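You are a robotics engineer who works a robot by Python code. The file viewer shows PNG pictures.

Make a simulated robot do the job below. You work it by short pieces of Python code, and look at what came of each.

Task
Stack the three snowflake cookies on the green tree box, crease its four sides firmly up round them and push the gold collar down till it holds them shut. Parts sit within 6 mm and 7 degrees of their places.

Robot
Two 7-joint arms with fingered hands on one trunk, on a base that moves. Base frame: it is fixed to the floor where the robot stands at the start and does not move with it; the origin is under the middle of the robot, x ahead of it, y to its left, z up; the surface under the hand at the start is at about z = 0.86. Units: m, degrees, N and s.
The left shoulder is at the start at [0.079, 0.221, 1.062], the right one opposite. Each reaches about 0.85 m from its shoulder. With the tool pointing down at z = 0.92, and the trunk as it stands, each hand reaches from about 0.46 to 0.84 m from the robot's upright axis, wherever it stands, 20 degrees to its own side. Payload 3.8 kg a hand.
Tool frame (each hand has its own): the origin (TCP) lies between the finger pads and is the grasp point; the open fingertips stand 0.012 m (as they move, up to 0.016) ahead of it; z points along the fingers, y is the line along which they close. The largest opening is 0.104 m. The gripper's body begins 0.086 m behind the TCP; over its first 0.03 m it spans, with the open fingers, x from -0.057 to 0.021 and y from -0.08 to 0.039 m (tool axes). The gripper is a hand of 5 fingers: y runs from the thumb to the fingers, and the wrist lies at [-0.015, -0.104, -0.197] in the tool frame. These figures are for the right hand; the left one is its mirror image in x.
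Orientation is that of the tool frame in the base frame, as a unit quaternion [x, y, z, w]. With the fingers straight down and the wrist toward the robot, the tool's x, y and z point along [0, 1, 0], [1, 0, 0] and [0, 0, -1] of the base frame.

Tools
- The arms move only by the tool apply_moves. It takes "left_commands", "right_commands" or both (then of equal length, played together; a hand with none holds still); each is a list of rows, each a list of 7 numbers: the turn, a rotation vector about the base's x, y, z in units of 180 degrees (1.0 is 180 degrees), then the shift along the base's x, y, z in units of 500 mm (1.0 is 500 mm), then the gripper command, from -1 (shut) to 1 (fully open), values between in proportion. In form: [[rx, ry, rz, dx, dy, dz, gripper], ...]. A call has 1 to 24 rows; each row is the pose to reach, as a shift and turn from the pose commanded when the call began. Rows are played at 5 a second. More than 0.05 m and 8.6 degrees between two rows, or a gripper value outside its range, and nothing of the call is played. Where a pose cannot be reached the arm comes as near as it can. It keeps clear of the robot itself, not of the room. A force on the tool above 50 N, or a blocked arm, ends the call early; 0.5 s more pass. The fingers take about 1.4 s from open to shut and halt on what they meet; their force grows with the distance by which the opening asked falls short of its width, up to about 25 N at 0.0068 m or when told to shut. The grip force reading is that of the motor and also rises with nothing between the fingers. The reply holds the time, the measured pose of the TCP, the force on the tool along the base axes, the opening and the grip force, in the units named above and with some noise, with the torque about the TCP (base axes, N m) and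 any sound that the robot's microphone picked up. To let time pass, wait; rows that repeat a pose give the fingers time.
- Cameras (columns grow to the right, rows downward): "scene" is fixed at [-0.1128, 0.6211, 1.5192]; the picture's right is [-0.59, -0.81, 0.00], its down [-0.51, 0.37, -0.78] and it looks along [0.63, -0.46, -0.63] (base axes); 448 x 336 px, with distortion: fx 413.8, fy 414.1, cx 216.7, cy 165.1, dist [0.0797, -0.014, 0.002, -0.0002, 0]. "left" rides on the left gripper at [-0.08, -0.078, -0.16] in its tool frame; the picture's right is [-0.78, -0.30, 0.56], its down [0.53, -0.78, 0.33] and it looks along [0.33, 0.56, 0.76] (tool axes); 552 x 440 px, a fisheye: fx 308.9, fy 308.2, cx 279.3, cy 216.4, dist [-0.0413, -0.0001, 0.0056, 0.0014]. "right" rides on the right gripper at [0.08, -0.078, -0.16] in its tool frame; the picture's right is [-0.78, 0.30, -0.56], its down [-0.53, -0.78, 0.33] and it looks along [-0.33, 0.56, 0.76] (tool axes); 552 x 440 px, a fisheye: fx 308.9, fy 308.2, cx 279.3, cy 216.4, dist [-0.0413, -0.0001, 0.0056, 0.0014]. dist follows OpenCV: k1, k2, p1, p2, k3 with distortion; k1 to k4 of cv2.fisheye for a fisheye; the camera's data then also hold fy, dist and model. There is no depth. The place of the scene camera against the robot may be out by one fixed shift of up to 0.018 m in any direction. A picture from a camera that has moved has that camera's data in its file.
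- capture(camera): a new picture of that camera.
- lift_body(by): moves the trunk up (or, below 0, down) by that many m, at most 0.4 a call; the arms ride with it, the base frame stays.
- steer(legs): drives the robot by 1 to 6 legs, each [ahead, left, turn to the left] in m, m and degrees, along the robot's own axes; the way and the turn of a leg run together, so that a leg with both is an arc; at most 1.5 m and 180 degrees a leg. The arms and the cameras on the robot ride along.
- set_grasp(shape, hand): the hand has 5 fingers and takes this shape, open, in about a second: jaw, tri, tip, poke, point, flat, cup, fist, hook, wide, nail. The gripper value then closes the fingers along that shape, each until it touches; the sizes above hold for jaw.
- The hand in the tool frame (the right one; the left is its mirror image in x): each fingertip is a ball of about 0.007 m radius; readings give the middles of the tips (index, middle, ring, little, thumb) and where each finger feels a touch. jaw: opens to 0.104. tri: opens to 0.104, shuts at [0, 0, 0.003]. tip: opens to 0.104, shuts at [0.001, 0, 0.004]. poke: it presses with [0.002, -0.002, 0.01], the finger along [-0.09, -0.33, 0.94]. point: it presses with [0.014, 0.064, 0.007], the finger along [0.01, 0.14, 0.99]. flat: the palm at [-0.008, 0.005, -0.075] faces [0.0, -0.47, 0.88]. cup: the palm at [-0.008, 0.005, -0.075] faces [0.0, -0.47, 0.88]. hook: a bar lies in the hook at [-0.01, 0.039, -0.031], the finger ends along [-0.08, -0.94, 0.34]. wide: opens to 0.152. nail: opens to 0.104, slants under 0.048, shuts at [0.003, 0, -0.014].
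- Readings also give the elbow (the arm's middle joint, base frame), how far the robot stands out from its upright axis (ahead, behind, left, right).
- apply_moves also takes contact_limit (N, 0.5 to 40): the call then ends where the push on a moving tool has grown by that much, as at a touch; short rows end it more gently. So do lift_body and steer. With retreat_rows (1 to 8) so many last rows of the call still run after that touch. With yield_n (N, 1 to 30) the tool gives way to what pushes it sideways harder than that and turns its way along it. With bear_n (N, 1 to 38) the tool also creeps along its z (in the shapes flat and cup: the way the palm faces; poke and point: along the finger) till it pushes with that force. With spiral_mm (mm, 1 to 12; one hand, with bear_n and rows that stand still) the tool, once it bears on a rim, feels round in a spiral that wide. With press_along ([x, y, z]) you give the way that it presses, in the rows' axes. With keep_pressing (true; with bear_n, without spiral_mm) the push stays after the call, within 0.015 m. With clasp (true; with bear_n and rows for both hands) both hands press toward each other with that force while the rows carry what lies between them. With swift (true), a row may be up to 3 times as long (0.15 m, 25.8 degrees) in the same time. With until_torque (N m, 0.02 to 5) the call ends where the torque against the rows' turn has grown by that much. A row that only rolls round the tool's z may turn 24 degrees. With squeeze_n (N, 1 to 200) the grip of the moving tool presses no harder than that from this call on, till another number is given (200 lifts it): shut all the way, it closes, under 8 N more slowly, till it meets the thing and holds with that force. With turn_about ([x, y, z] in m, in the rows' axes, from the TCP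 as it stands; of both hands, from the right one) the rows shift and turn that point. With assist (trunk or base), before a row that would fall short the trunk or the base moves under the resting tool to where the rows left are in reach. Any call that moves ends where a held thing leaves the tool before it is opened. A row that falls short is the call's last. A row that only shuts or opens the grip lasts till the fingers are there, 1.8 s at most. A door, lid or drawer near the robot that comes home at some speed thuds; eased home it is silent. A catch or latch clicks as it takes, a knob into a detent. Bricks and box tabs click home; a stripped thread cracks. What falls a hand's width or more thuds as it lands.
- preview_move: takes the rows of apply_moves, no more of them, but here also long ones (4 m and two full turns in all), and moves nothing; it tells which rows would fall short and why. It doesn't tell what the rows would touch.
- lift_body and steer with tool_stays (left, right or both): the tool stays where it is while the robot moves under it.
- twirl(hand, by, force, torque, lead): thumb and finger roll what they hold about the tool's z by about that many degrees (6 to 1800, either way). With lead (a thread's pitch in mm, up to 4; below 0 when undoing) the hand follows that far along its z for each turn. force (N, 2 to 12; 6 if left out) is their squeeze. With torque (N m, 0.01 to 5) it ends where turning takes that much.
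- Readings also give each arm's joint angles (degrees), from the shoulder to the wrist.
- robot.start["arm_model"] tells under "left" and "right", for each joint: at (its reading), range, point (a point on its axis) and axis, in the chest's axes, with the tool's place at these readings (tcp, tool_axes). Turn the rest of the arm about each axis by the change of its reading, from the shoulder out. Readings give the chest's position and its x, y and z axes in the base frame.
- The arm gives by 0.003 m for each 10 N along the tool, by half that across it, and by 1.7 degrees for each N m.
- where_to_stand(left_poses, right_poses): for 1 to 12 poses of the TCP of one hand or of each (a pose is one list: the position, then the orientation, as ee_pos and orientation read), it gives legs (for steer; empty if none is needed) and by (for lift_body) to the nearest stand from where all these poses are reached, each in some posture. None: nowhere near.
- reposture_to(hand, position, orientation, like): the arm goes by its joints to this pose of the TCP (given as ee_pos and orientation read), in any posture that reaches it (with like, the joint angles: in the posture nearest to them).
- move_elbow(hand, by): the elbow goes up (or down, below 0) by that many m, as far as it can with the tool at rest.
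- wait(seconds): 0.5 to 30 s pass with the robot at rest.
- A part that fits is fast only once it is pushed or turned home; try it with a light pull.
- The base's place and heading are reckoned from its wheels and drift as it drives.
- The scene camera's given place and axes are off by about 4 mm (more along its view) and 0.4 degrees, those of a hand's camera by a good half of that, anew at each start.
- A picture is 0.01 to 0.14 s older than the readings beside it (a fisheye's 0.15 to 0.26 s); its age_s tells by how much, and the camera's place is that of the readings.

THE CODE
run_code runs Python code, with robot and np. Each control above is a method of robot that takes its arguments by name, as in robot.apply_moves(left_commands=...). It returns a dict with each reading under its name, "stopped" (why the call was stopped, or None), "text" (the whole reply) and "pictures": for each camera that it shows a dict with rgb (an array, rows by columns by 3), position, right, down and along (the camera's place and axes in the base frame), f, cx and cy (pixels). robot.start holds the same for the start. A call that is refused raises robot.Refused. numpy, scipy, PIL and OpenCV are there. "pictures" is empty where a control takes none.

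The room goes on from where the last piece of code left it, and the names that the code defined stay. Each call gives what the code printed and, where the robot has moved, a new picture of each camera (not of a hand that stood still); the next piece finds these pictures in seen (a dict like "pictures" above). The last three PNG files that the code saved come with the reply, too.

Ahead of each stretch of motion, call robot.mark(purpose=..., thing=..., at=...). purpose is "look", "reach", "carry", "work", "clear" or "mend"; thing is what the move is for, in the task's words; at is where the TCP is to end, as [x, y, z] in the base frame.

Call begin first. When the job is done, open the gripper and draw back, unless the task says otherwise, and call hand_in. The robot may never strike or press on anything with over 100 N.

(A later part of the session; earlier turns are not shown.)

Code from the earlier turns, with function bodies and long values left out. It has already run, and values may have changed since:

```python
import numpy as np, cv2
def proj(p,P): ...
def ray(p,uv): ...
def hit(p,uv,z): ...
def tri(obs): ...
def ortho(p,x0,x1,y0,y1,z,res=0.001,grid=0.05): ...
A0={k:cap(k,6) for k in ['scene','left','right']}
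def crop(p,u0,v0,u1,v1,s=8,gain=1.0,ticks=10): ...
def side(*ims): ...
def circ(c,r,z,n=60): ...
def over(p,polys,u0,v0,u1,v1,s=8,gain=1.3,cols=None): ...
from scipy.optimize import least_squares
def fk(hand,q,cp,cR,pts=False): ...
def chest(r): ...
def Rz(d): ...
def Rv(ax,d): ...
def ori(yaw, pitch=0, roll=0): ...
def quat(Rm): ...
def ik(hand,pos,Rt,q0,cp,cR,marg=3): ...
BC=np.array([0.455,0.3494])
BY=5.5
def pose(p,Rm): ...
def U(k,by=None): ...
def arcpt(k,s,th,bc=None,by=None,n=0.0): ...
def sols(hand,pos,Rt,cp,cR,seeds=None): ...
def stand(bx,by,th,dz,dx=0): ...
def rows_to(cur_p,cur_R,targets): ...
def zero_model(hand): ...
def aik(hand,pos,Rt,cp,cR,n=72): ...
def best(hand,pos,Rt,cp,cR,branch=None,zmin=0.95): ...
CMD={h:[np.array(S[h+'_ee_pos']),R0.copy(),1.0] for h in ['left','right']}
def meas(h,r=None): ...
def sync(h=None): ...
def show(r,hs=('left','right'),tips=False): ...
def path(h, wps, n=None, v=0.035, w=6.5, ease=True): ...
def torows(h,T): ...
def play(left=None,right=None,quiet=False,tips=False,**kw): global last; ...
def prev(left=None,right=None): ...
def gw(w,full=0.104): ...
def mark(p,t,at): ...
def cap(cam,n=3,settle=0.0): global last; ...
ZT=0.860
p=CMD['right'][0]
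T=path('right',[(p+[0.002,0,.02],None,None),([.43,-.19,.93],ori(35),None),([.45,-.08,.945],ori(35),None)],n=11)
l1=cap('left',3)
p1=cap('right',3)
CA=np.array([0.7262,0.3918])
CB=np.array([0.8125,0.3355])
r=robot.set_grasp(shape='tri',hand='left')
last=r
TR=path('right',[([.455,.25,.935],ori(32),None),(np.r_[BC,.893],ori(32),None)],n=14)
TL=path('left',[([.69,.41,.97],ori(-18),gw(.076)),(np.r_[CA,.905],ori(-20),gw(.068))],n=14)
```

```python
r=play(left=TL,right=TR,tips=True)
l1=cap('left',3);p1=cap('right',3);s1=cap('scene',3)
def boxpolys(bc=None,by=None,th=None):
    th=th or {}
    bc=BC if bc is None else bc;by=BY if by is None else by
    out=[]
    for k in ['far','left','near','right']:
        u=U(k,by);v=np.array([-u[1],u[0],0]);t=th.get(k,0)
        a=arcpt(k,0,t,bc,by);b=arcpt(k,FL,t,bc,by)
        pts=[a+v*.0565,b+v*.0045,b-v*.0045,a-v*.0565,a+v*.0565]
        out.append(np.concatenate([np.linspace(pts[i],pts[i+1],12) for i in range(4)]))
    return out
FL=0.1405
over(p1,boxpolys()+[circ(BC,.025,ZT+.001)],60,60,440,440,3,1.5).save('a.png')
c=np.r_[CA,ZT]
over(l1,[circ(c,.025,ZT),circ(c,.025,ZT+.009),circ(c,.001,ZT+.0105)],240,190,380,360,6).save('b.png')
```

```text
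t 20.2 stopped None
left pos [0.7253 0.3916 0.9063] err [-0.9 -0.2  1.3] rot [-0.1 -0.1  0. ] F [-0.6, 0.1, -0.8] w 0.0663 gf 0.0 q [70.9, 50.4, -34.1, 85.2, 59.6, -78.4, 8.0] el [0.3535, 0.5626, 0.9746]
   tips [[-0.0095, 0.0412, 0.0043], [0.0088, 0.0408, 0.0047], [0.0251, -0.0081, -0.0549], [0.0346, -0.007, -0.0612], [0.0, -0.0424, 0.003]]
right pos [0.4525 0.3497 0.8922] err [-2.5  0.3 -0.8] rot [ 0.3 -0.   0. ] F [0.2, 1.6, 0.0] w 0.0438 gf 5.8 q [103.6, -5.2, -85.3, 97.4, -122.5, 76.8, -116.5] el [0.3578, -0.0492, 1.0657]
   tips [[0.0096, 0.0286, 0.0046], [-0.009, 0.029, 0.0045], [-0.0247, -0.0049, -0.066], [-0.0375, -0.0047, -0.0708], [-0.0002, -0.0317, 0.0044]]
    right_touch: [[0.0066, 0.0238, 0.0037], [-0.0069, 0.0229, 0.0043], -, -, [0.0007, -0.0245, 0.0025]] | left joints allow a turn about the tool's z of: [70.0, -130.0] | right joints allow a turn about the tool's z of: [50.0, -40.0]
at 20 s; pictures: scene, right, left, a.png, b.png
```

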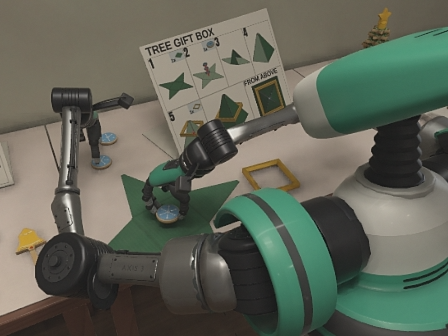

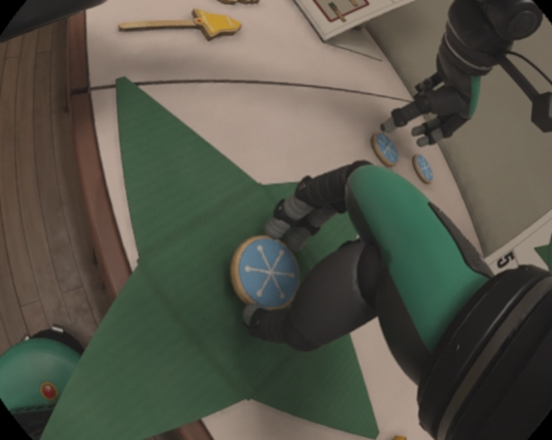

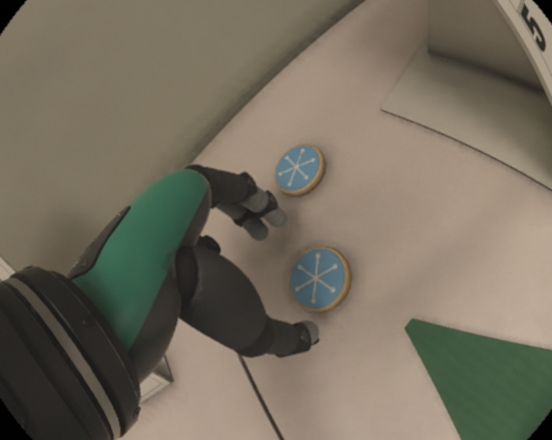

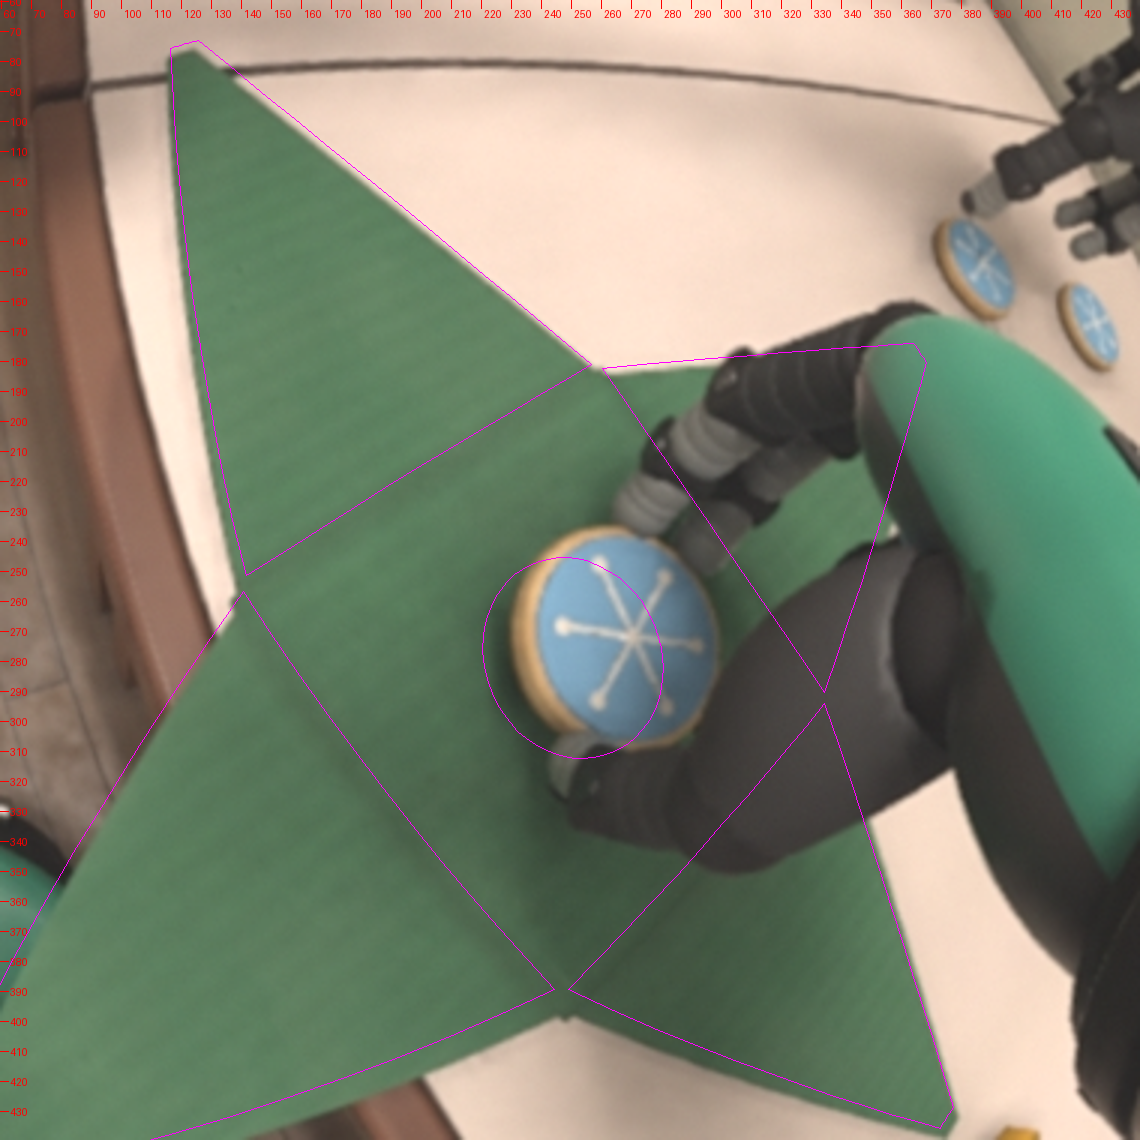

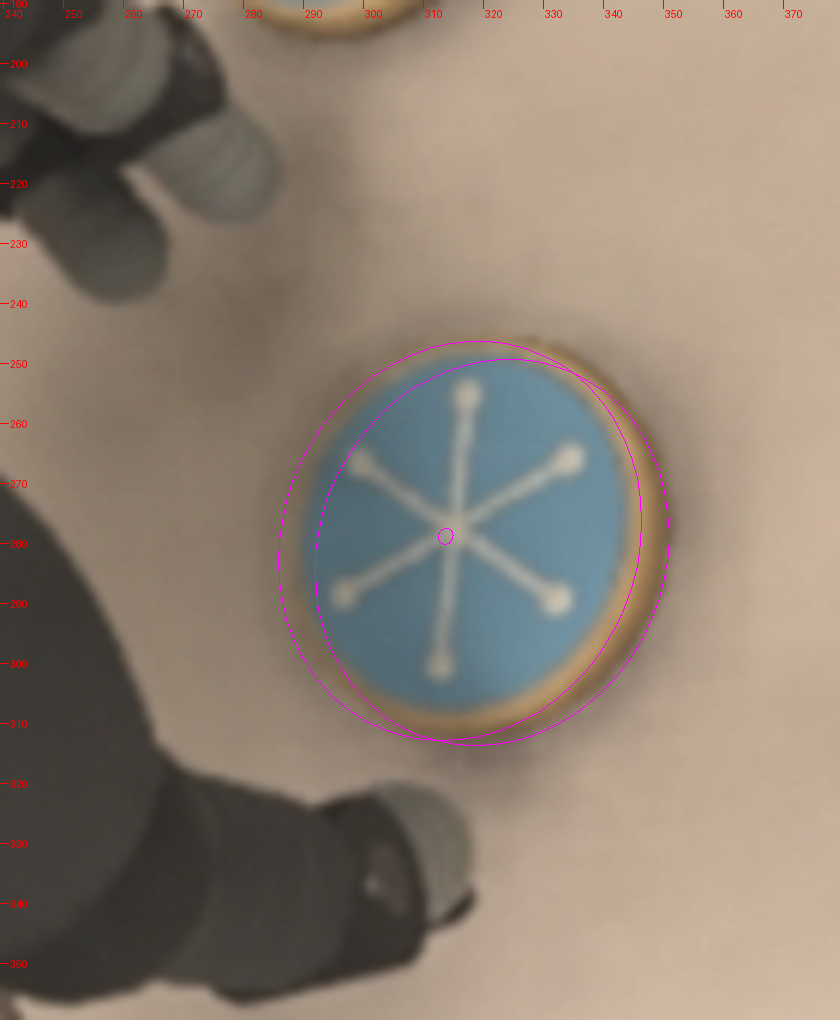

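```python
from scipy.ndimage import map_coordinates
def green(p):
    a=p['rgb'].astype(float);return (a[...,1]-a[...,0])/(a.sum(2)+20)*3
def edgepts(k,bc,by,th,w0,w1,fl,ss):
    u=U(k,by);v=np.array([-u[1],u[0],0]);P=[];N=[]
    for sg in (1,-1):
        for s in ss:
            w=w0+(w1-w0)*s;P.append(arcpt(k,s*fl,th,bc,by)+sg*v*w);N.append(P[-1]+sg*v*.002)
    for w in (-.002,.002):
        P.append(arcpt(k,fl,th,bc,by)+v*w);N.append(arcpt(k,fl+.002,th,bc,by)+v*w)
    return np.array(P),np.array(N)
def fitflat(p,bc,by,keys=('far','left','near','right'),free_shape=False,w0=.0575,w1=.0047,fl=.1405,rng=9,dz=0):
    a=p['rgb'].astype(float);G=a[...,1]-a[...,0];Lm=a.mean(2);ss=np.linspace(.08,.95,14)
    x=np.array([bc[0],bc[1],by,w0,w1,fl])
    def model(x):
        o=[edgepts(k,x[:2],x[2],0,x[3],x[4],x[5],ss) for k in keys];return np.concatenate([i[0] for i in o])+[0,0,dz],np.concatenate([i[1] for i in o])+[0,0,dz]
    for it in range(2):
        P,N=model(x);uv=proj(p,P);n=proj(p,N)-uv
        t=np.roll(uv,-1,0)-uv;n/=np.linalg.norm(n,axis=1,keepdims=True)
        ts=np.arange(-rng,rng+.01,.25);obs=[]
        for i in range(len(P)):
            q=uv[i]+ts[:,None]*n[i]
            if q.min()<2 or q[:,0].max()>a.shape[1]-3 or q[:,1].max()>a.shape[0]-3:continue
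            g=map_coordinates(G,[q[:,1],q[:,0]],order=1);l=map_coordinates(Lm,[q[:,1],q[:,0]],order=1)
            if g[:4].mean()<12 or g[-4:].mean()>-8 or l[-4:].mean()<l[:4].mean()+25:continue
            mid=(l[:6].mean()+l[-6:].mean())/2;j=np.argmax(l>mid)
            if j==0:continue
            tt=ts[j-1]+.25*(mid-l[j-1])/(l[j]-l[j-1]);obs.append((i,uv[i]+tt*n[i]))
        idx=np.array([o[0] for o in obs]);O=np.array([o[1] for o in obs]);nf=6 if free_shape else 3
        def f(y):
            z=x.copy();z[:nf]=y;return ((proj(p,model(z)[0][idx])-O)*n[idx]).sum(1)
        s=least_squares(f,x[:nf],loss='soft_l1',f_scale=.5,x_scale=[.001,.001,.5,.001,.001,.001][:nf]);x[:nf]=s.x;rng=5
    return x,len(idx),np.round(np.median(np.abs(s.fun)),2)
print('left0',fitflat(A0['left'],BC,BY,free_shape=True))
print('right now',fitflat(p1,BC-[.002,.003],BY,free_shape=True),fitflat(p1,BC-[.002,.003],BY))
print('cookie in hand',hit(p1,[(270.5,271.7)],last['right_ee_pos'][2]-0.0015), 'tcp',last['right_ee_pos'])
print('A',hit(l1,[(315,277.3)],ZT+.0105))
```

```text
left0 (array([0.4547, 0.349 , 5.5267, 0.0585, 0.0043, 0.1408]), 82, np.float64(0.06))
right now (array([0.4536, 0.3455, 5.6914, 0.0593, 0.005 , 0.1415]), 58, np.float64(0.32)) (array([0.4534, 0.3449, 5.8348, 0.0575, 0.0047, 0.1405]), 57, np.float64(1.33))
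cookie in hand [[0.4521 0.3502 0.8907]] tcp [0.4525, 0.3497, 0.8922]
A [[0.7263 0.3903 0.8705]]
at 20 s; pictures: none, as the robot has not moved
```

```python
sync()
BCR=np.array([0.4536,0.3455]);BCL=np.array([0.4547,0.349])
pR=CMD['right'][0]+[.0015,-.0044,0];pR[2]=.8748
pL=np.array([0.7262,0.3905,.8735])
TR=path('right',[(pR+[0,0,.006],ori(32,-.6),None),(pR,None,None)],n=6);TL=path('left',[(pL+[0,0,.012],ori(-20,-.6),None),(pL,None,None)],n=6)
r=play(left=TL,right=TR,quiet=True)
r=play(left=[TL[-1]]*3,right=[TR[-1]]*3,bear_n=2,tips=True)
l1=cap('left',2);p1=cap('right',2)
print(fitflat(p1,BCR,BY,free_shape=True),hit(p1,[(270.5,271.7)],ZT+.0115))
side(crop(l1,220,190,360,360,5,1.3),crop(p1,190,190,330,360,5,1.3)).save('a.png')
```

```text
t 22.8 stopped None
left pos [0.7262 0.3903 0.8726] err [0. 0. 0.] rot [0.1 0.  0. ] F [0.0, 0.1, 2.3] w 0.0666 gf 0.0 q [67.8, 50.2, -34.8, 84.7, 58.5, -75.4, 7.7] el [0.3488, 0.5616, 0.964]
   tips [[-0.0095, 0.0412, 0.0043], [0.0075, 0.0414, 0.0039], [0.0251, -0.0081, -0.0549], [0.0346, -0.007, -0.0612], [0.0, -0.0424, 0.003]]
right pos [0.456  0.3453 0.8743] err [0. 0. 0.] rot [ 0.1 -0.4 -0.1] F [0.5, -0.4, 3.5] w 0.0438 gf 5.9 q [105.2, -4.6, -89.2, 97.5, -121.8, 73.4, -114.8] el [0.3593, -0.051, 1.067]
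   tips [[0.0096, 0.0286, 0.0046], [-0.009, 0.029, 0.0045], [-0.0247, -0.0049, -0.066], [-0.0375, -0.0047, -0.0708], [-0.0002, -0.0317, 0.0044]]
    left_mean force: [0.23, 0.11, 0.96] | left_touch: [-, [0.0112, 0.0413, 0.0119], -, -, -] | right_mean force: [0.2, -0.36, 1.38] | right_touch: [[0.0083, 0.0251, 0.006], [-0.0091, 0.0259, 0.0069], -, -, [0.0002, -0.025, 0.0032]] | left joints allow a turn about the tool's z of: [70.0, -120.0] | right joints allow a turn about the tool's z of: [50.0, -40.0]
(array([0.4541, 0.3456, 5.697 , 0.0591, 0.0046, 0.141 ]), 55, np.float64(0.19)) [[0.4554 0.3462 0.8715]]
at 23 s; pictures: scene, right, left, a.png
```

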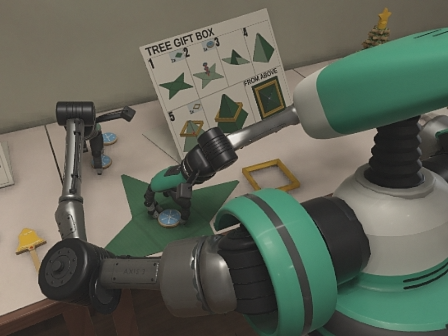

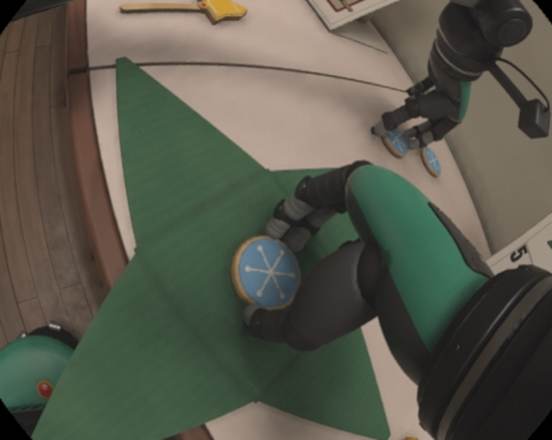

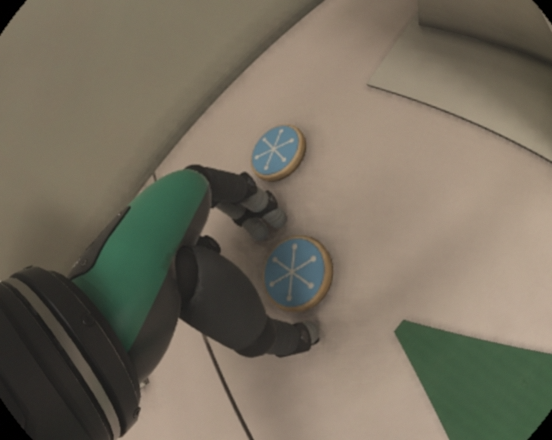

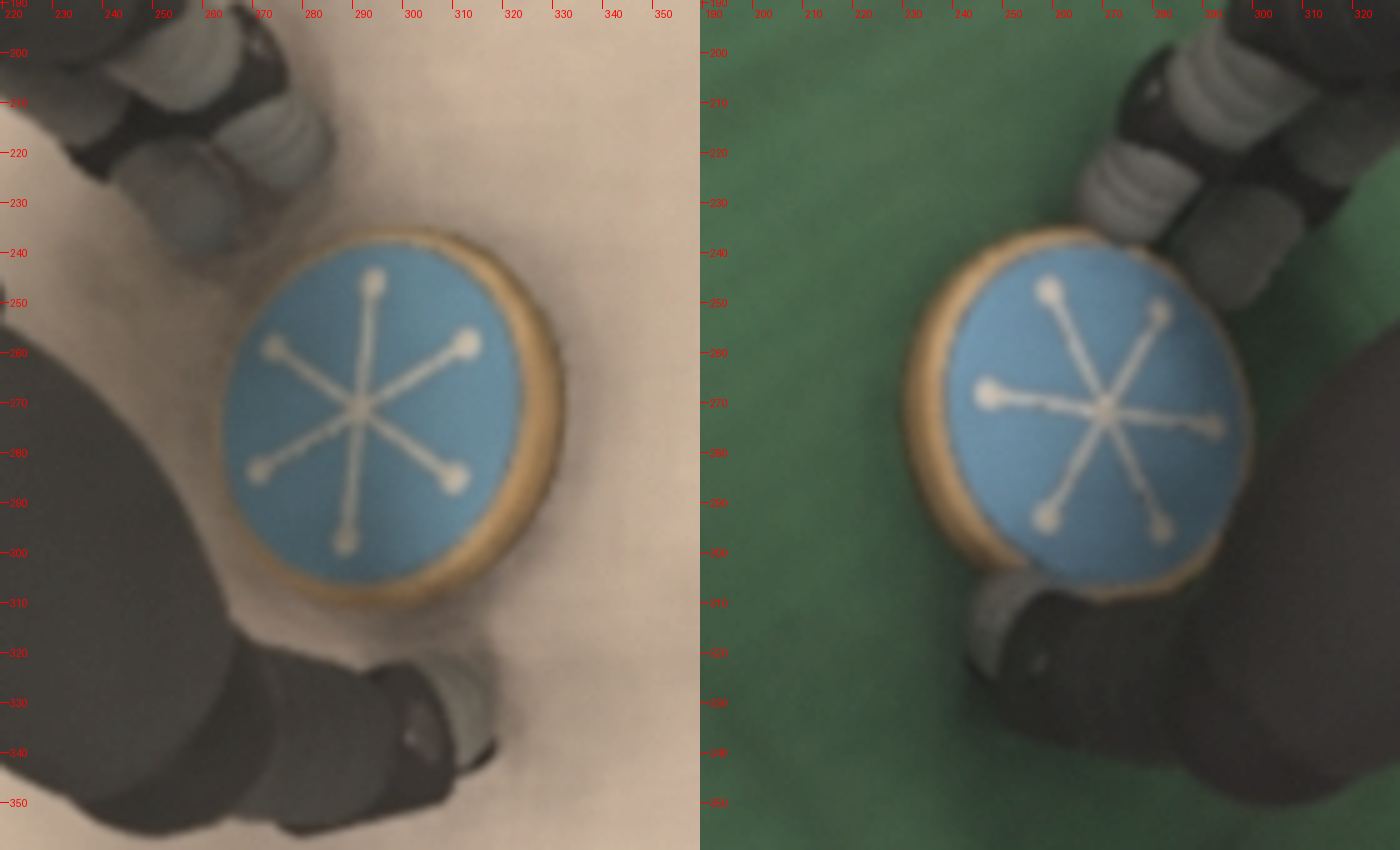

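```python
mark('reach','snowflake cookie',CMD['left'][0])
r=play(left=[(CMD['left'][0]+[0,0,.0002],CMD['left'][1],-1.0)]*3,right=[(CMD['right'][0]+[0,0,.0005],CMD['right'][1],gw(.068))]*3,squeeze_n=6,tips=True)
pl_=CMD['left'][0];pr_=CMD['right'][0]
TR=path('right',[(pr_+[0,0,.025],None,None),([.45,.27,.935],ori(28),None),([.445,.13,.95],ori(20),None)],n=16)
TL=path('left',[(pl_+[0,0,.02],None,None),([.62,.385,.925],ori(-38),None),([.49,.355,.918],ori(-58),None),(np.r_[BCL,.900],ori(-62,-.6),None)],n=18)
prev(left=TL,right=TR)
l1=cap('left',2);crop(l1,220,190,360,360,5,1.3).save('a.png')
```

```text
t 25.3 stopped None
left pos [0.7263 0.39   0.8725] err [ 0.1 -0.3 -0.3] rot [0.2 0.1 0. ] F [0.7, -0.1, 2.6] w 0.0431 gf 6.1 q [67.8, 50.1, -34.9, 84.6, 58.4, -75.5, 7.8] el [0.3476, 0.5597, 0.9619]
   tips [[-0.008, 0.0287, 0.0036], [0.0094, 0.0247, 0.0036], [0.0242, -0.0074, -0.0638], [0.0354, -0.007, -0.0692], [0.0004, -0.0319, 0.0028]]
right pos [0.4546 0.345  0.8744] err [-1.4 -0.3 -0.4] rot [-0.3 -0.2  0. ] F [-0.8, 0.3, 0.4] w 0.0673 gf 0.0 q [105.3, -4.8, -89.1, 97.2, -121.3, 73.7, -115.1] el [0.3569, -0.0493, 1.0689]
   tips [[0.0088, 0.0414, 0.0041], [-0.0085, 0.0399, 0.0041], [-0.0248, -0.0072, -0.0551], [-0.0366, -0.0089, -0.0615], [-0.0002, -0.0416, 0.0019]]
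    left_mean force: [0.18, 0.0, 1.39] | left_touch: [[-0.0087, 0.0254, 0.0054], [0.0086, 0.0229, 0.0057], -, -, [-0.0021, -0.0254, 0.0035]] | right_mean force: [0.06, 0.0, 1.01] | right_touch: [-, [-0.0123, 0.0403, 0.0117], -, -, -] | left joints allow a turn about the tool's z of: [70.0, -120.0] | right joints allow a turn about the tool's z of: [50.0, -40.0]
every row is in reach
left fingertips at the last pose, as now bent (base frame): [[0.462, 0.32, 0.894], [0.475, 0.331, 0.894], [0.474, 0.366, 0.961], [0.484, 0.371, 0.967], [0.441, 0.377, 0.896]]
right fingertips at the last pose, as now bent (base frame): [[0.479, 0.152, 0.945], [0.484, 0.136, 0.945], [0.445, 0.104, 1.004], [0.448, 0.093, 1.011], [0.404, 0.115, 0.946]]
at 25 s; pictures: scene, right, left, a.png
```

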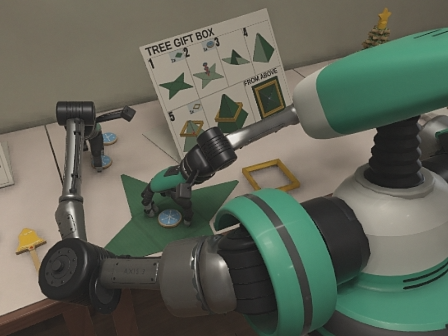

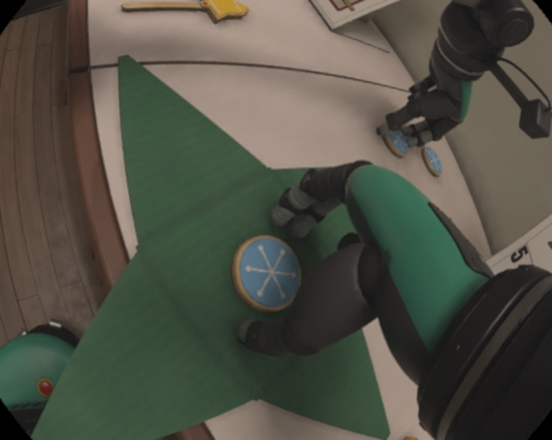

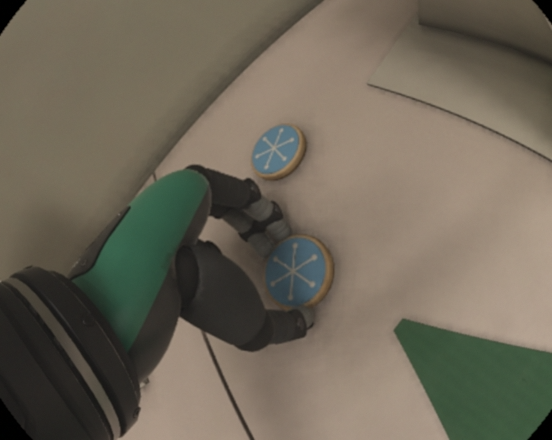

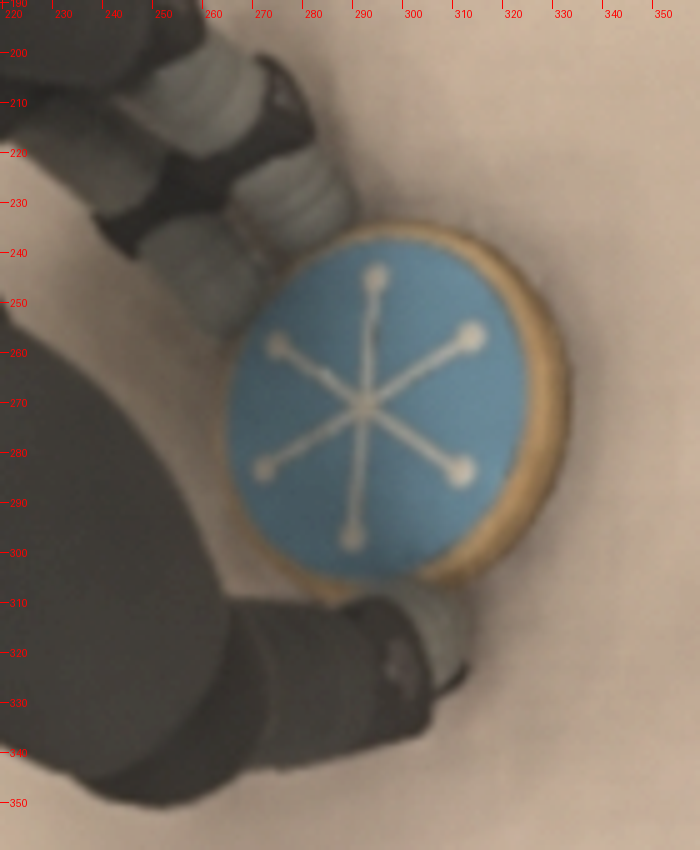

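```python
mark('carry','snowflake cookie',np.r_[BCL,.884])
r=play(left=TL,right=TR,tips=True)
l1=cap('left',3);p1=cap('right',3)
print(fitflat(l1,BCL,BY,free_shape=True),fitflat(p1,BCR,BY,free_shape=True))
side(over(l1,[circ(BCL,.025,ZT+.001),circ(BCL,.025,ZT+.010)],230,200,370,360,6),crop(p1,40,0,300,200,4,1.4)).save('a.png')
```

```text
t 29.3 stopped None
left pos [0.4545 0.3503 0.8978] err [-0.2  1.3 -2.2] rot [-0.1 -0.3 -0.1] F [0.1, 0.3, -0.8] w 0.042 gf 6.5 q [43.1, 108.1, -27.5, 136.1, 115.8, -45.8, -22.1] el [0.1734, 0.6603, 1.1429]
   tips [[-0.0081, 0.0303, 0.0038], [0.0094, 0.0247, 0.0036], [0.0252, -0.0045, -0.0651], [0.0368, -0.0048, -0.0698], [0.0004, -0.0319, 0.0028]]
right pos [0.4432 0.1297 0.9495] err [-1.8 -0.3 -0.5] rot [-0.2 -0.   0.1] F [-0.4, 0.9, -0.1] w 0.0677 gf 0.1 q [111.3, 35.4, -80.4, 128.1, -110.0, 80.7, -115.2] el [0.2892, -0.2382, 1.0996]
   tips [[0.0088, 0.0414, 0.0041], [-0.0084, 0.0409, 0.0033], [-0.0248, -0.0072, -0.0551], [-0.0366, -0.0089, -0.0615], [-0.0002, -0.0416, 0.0019]]
    left_touch: [[-0.0092, 0.0243, 0.004], [0.0057, 0.0212, 0.0036], -, -, [-0.0018, -0.0263, 0.0027]] | left joints allow a turn about the tool's z of: [180.0, -20.0] | right joints allow a turn about the tool's z of: [320.0, -40.0]
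(array([0.4532, 0.3466, 5.4339, 0.0581, 0.0049, 0.1378]), 46, np.float64(0.28)) (array([0.4546, 0.347 , 5.4208, 0.0593, 0.0045, 0.1417]), 80, np.float64(0.27))
at 29 s; pictures: scene, right, left, a.png
```

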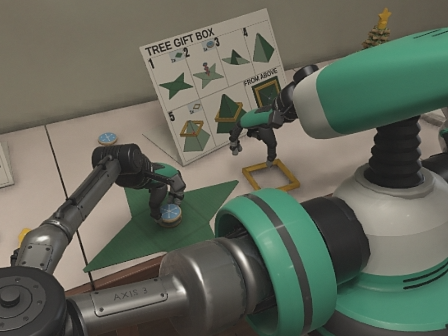

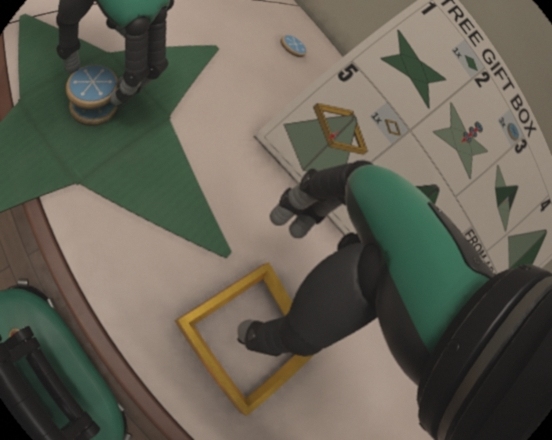

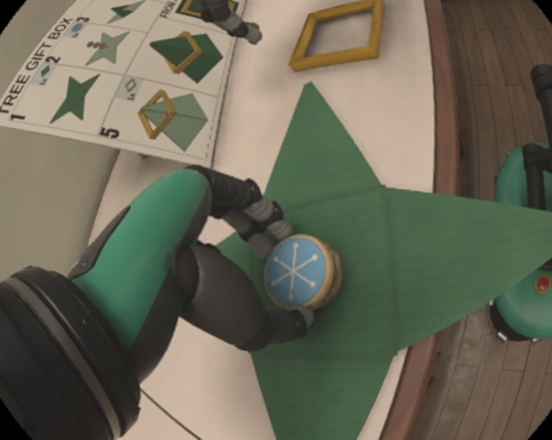

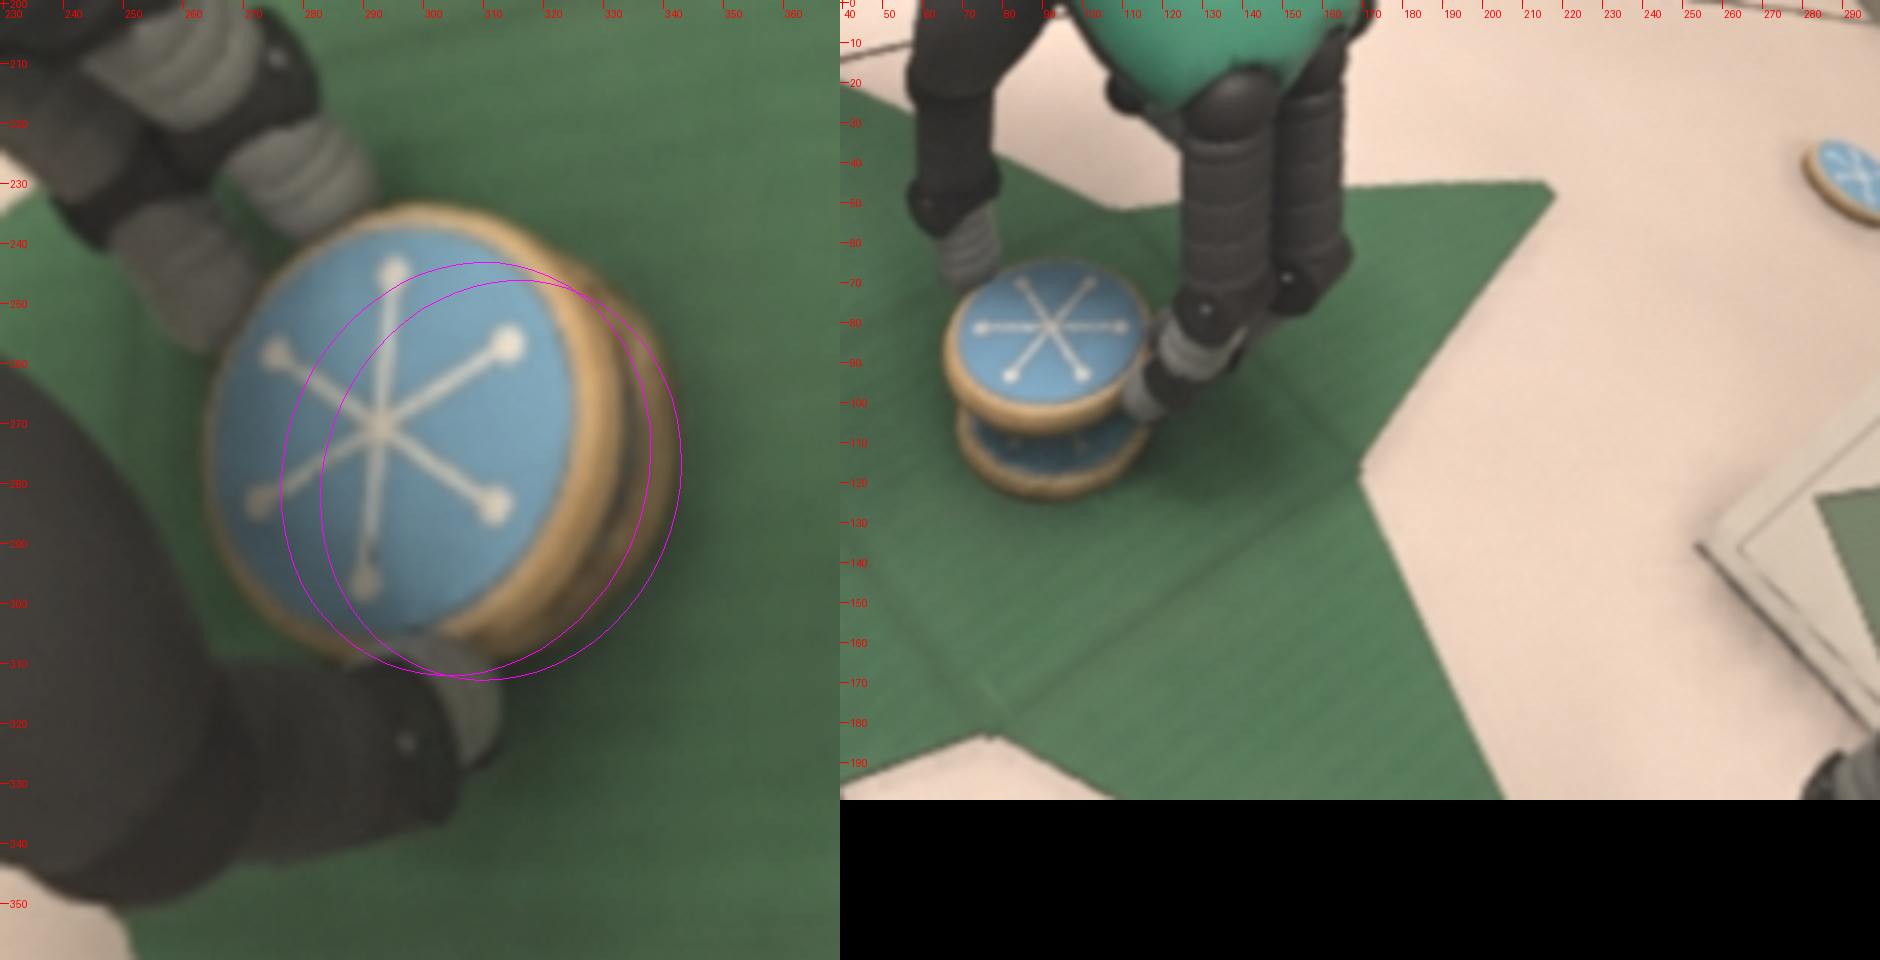

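```python
zc=last['left_ee_pos'][2]-0.0015
print(tri([(l1,(293,270.4)),(p1,(92.3,81.2))]))
print(hit(l1,[(293,270.4)],zc),hit(p1,[(92.3,81.2)],zc))
def fitcookie(p,pts,z,c0,r=.025):
    P=hit(p,pts,z)[:,:2];s=least_squares(lambda c:np.linalg.norm(P-c,axis=1)-r,c0);return s.x,np.round(s.fun*1000,1)
print(fitcookie(l1,[(342.5,272),(340,260),(339,289),(331,301),(320,308.5),(332,249)],ZT+.003,BCL))
print(fitcookie(p1,[(68.5,106),(73,117),(83,123),(94,124.5),(106,121.5),(115,113)],ZT+.003,BCL))
```

```text
(array([0.4511, 0.3488, 0.8953]), [array([-2.1,  0.1]), array([-1.,  1.])])
[[0.4489 0.349  0.8963]] [[0.4521 0.3487 0.8963]]
(array([0.4544, 0.3472]), array([-0. ,  0.1, -0.2,  0. ,  0.2,  0.1]))
(array([0.4556, 0.346 ]), array([ 1.1,  0.1, -0.6, -0.3,  0.5,  0.8]))
at 29 s; pictures: none, as the robot has not moved
```

```python
d=np.array([.0042,-.002,0]);pm=meas('left')[0]
p=CMD['left'][0]+d;p[2]=CMD['left'][0][2]-(pm[2]-.8848)
TL=path('left',[(p+[0,0,.005],None,None),(p,None,None)],n=4)
r=play(left=TL,quiet=True)
r=play(left=[TL[-1]]*3,bear_n=2,tips=True)
l1=cap('left',2);p1=cap('right',2)
print(fitflat(l1,BCL,BY,free_shape=True),hit(l1,[(293,270.4)],ZT+.0215))
side(crop(l1,230,200,370,360,5,1.3),crop(p1,40,40,160,140,8,1.4)).save('a.png')
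```

```text
t 31.2 stopped None
left pos [0.4604 0.3481 0.8826] err [0. 0. 0.] rot [-0.1 -0.3 -0.1] F [0.8, 0.2, 1.5] w 0.042 gf 6.5 q [40.1, 105.5, -26.7, 135.4, 112.0, -45.2, -20.5] el [0.1843, 0.6638, 1.1332]
   tips [[-0.0081, 0.0303, 0.0038], [0.0094, 0.0247, 0.0036], [0.0252, -0.0045, -0.0651], [0.0368, -0.0048, -0.0698], [0.0004, -0.0319, 0.0028]]
    left_mean force: [-0.37, -0.14, 0.73] | left_touch: [[-0.0086, 0.0235, 0.0041], [0.007, 0.0214, 0.0049], -, -, [-0.0021, -0.026, 0.0034]] | right_mean force: [0.05, -0.19, 0.01] | left joints allow a turn about the tool's z of: [180.0, -20.0]
(array([0.4562, 0.3465, 5.7352, 0.0576, 0.0043, 0.1389]), 44, np.float64(0.25)) [[0.4564 0.3464 0.8815]]
at 31 s; pictures: scene, left, a.png
```

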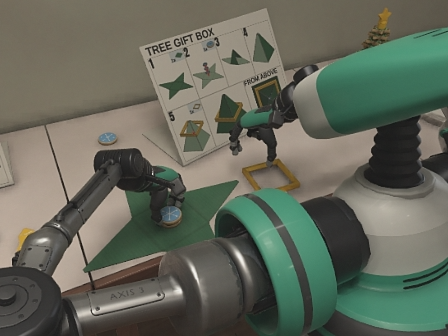

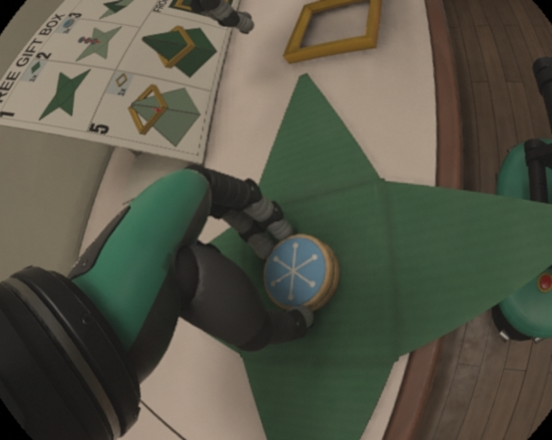

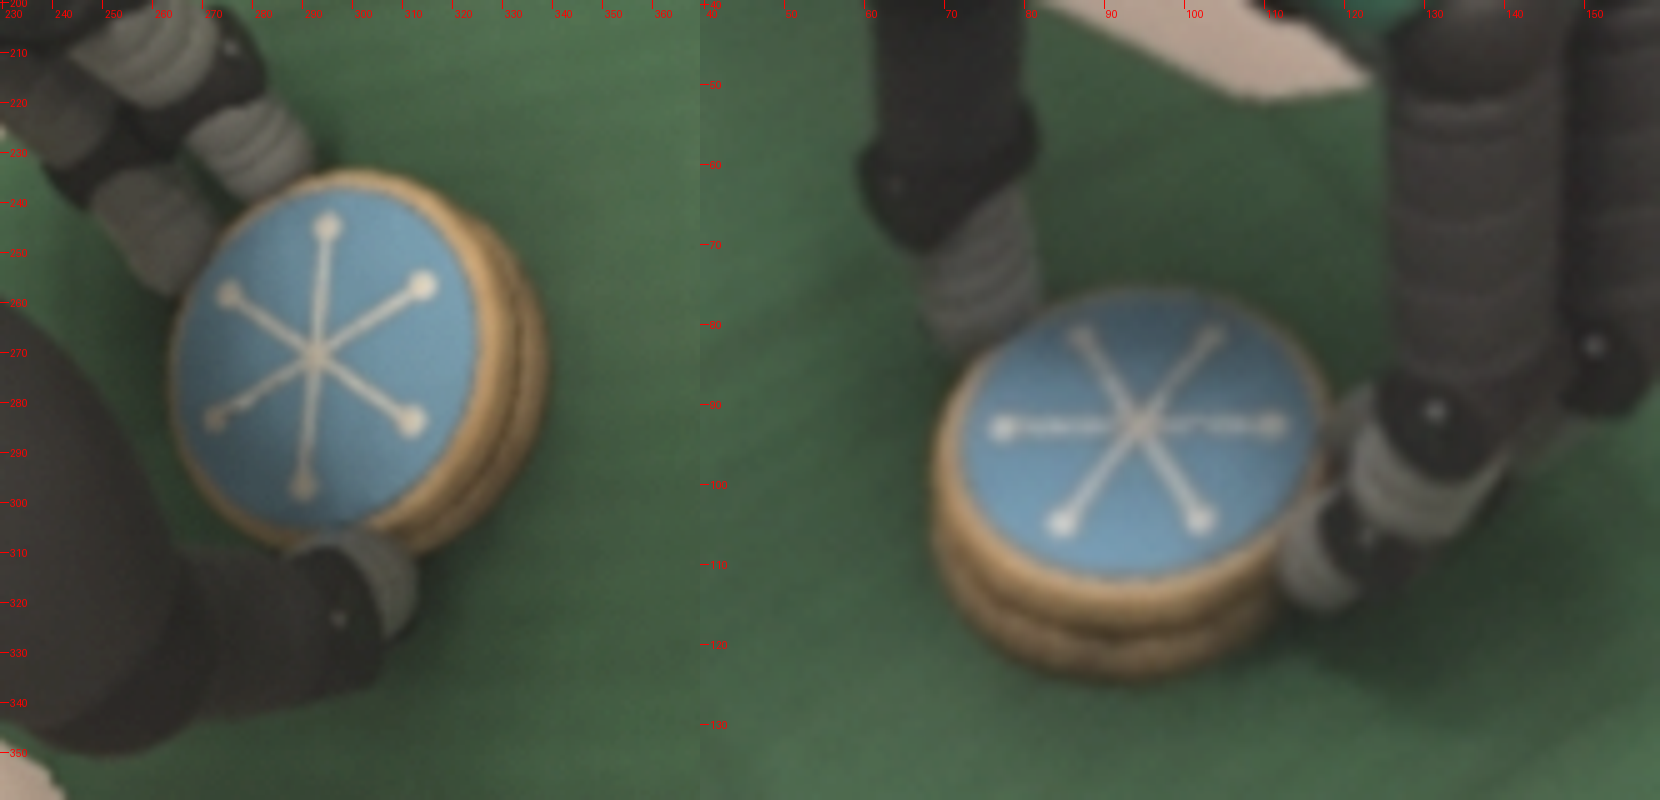

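```python
mark('clear','snowflake cookie',CMD['left'][0]+[0,0,.03])
r=play(left=[(CMD['left'][0],CMD['left'][1],gw(.068))],quiet=True)
print(r['left_gripper_width'])
mark('reach','snowflake cookie',np.r_[CB,.873])
p=CMD['left'][0]
TL=path('left',[(p+[0,0,.025],None,None),([.55,.36,.925],ori(-52),None),([.75,.35,.92],ori(-30),None),(np.r_[CB,.895],ori(-26,-.6),None)],n=17)
prev(left=TL)
r=play(left=TL,tips=True)
l1=cap('left',2);c=np.r_[CB,ZT]
over(l1,[circ(c,.025,ZT),circ(c,.025,ZT+.009),circ(c,.001,ZT+.0105)],240,190,380,360,6).save('b.png')
```

```text
0.0693
every row is in reach
left fingertips at the last pose, as now bent (base frame): [[0.845, 0.308, 0.891], [0.853, 0.324, 0.891], [0.817, 0.359, 0.952], [0.82, 0.37, 0.958], [0.774, 0.353, 0.893]]
t 37.7 stopped None
left pos [0.8131 0.3327 0.8943] err [ 0.6 -2.8 -0.7] rot [ 0.2  0.  -0.1] F [-0.5, -0.4, 1.1] w 0.0693 gf 0.1 q [86.6, 28.5, -38.9, 49.3, 54.5, -73.1, -9.8] el [0.419, 0.457, 1.0068]
   tips [[-0.009, 0.041, 0.0039], [0.0083, 0.0414, 0.0037], [0.0244, -0.0064, -0.0562], [0.036, -0.0081, -0.0603], [0.0002, -0.0422, 0.0042]]
    left joints allow a turn about the tool's z of: [20.0, -80.0]
at 38 s; pictures: scene, left, b.png
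```

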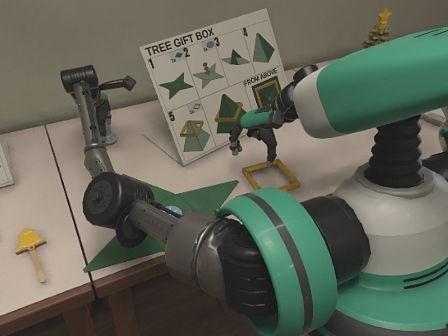

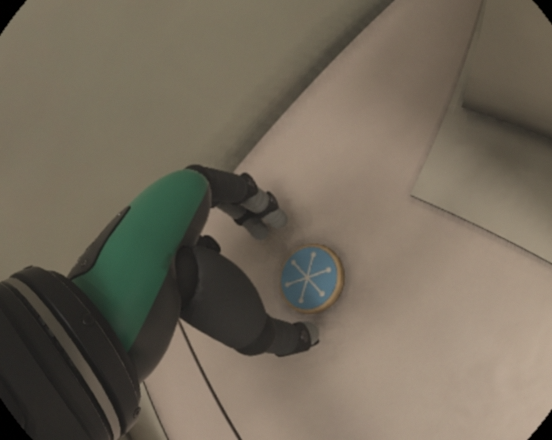

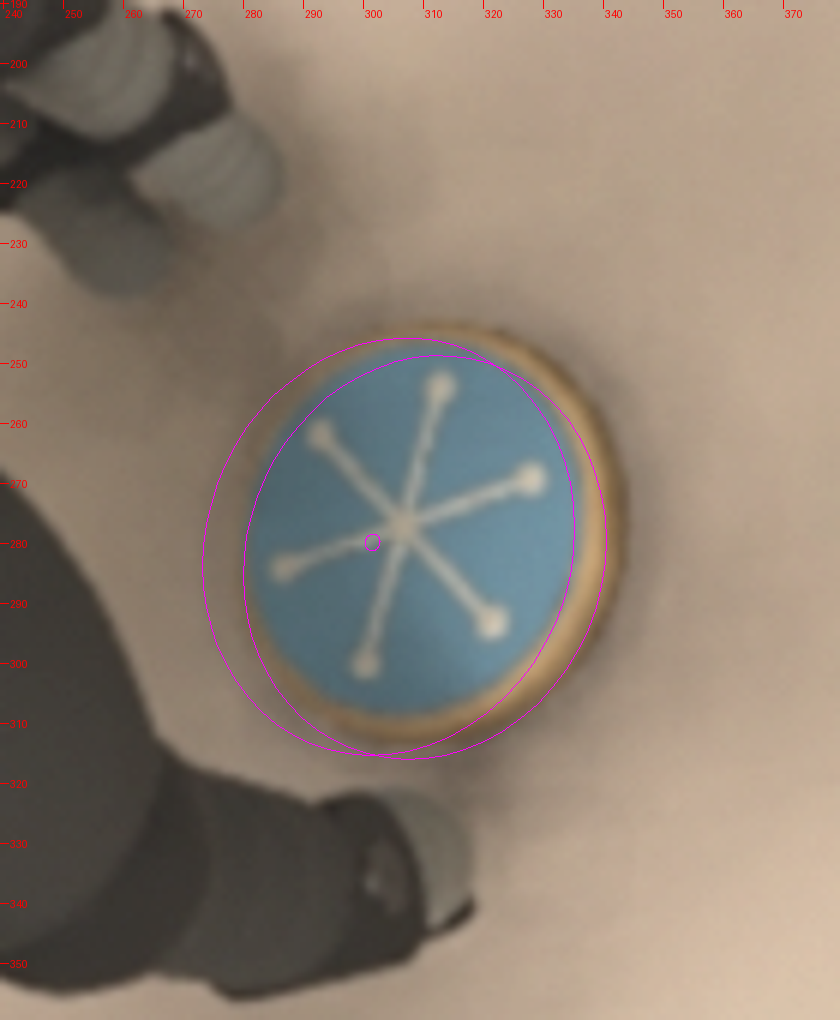

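```python
c=hit(l1,[(306.6,277)],ZT+.0105)[0];pm,Rm=meas('left');print(c,pm)
tg=c-0.0015*Rm[:,0];tg[2]=.8735
p=CMD['left'][0]+(tg-pm)
TL=path('left',[(p+[0,0,.008],None,None),(p,None,None)],n=4)
r=play(left=TL,quiet=True)
r=play(left=[TL[-1]]*3,bear_n=2)
l1=cap('left',2);a=crop(l1,220,190,360,360,5,1.3)
r=play(left=[(CMD['left'][0]+[0,0,.0002],CMD['left'][1],-1.0)],squeeze_n=6,tips=True)
l1=cap('left',2);side(a,crop(l1,220,190,360,360,5,1.3)).save('a.png')
```

```text
[0.8106 0.3316 0.8705] [0.8131 0.3327 0.8943]
t 39.7 stopped None
left pos [0.8085 0.3315 0.8728] err [0. 0. 0.] rot [ 0.3 -0.2 -0.2] F [0.1, 1.2, 0.6] w 0.0697 gf 0.1 q [83.3, 29.3, -38.7, 51.8, 54.2, -71.4, -8.9] el [0.4126, 0.4641, 0.9907]
    left_mean force: [-0.21, 0.05, 0.29] | left_touch: [-, [0.0117, 0.0415, 0.012], -, -, -] | right_mean force: [0.09, 0.02, -0.02] | left joints allow a turn about the tool's z of: [20.0, -80.0]
t 41.2 stopped None
left pos [0.8087 0.3316 0.8723] err [ 0.2  0.1 -0.7] rot [ 0.3 -0.2 -0.2] F [0.6, -1.1, 0.8] w 0.0453 gf 6.4 q [83.4, 29.2, -38.8, 51.6, 54.2, -71.4, -9.0] el [0.4126, 0.4641, 0.9907]
   tips [[-0.0092, 0.0281, 0.004], [0.0094, 0.0278, 0.0044], [0.0243, -0.007, -0.0567], [0.0356, -0.0079, -0.0625], [-0.0002, -0.0331, 0.0029]]
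    left_touch: [[-0.0079, 0.0239, 0.0056], [0.0081, 0.0237, 0.005], -, -, [0.0005, -0.0272, 0.0029]] | left joints allow a turn about the tool's z of: [20.0, -80.0]
at 41 s; pictures: scene, left, a.png
```

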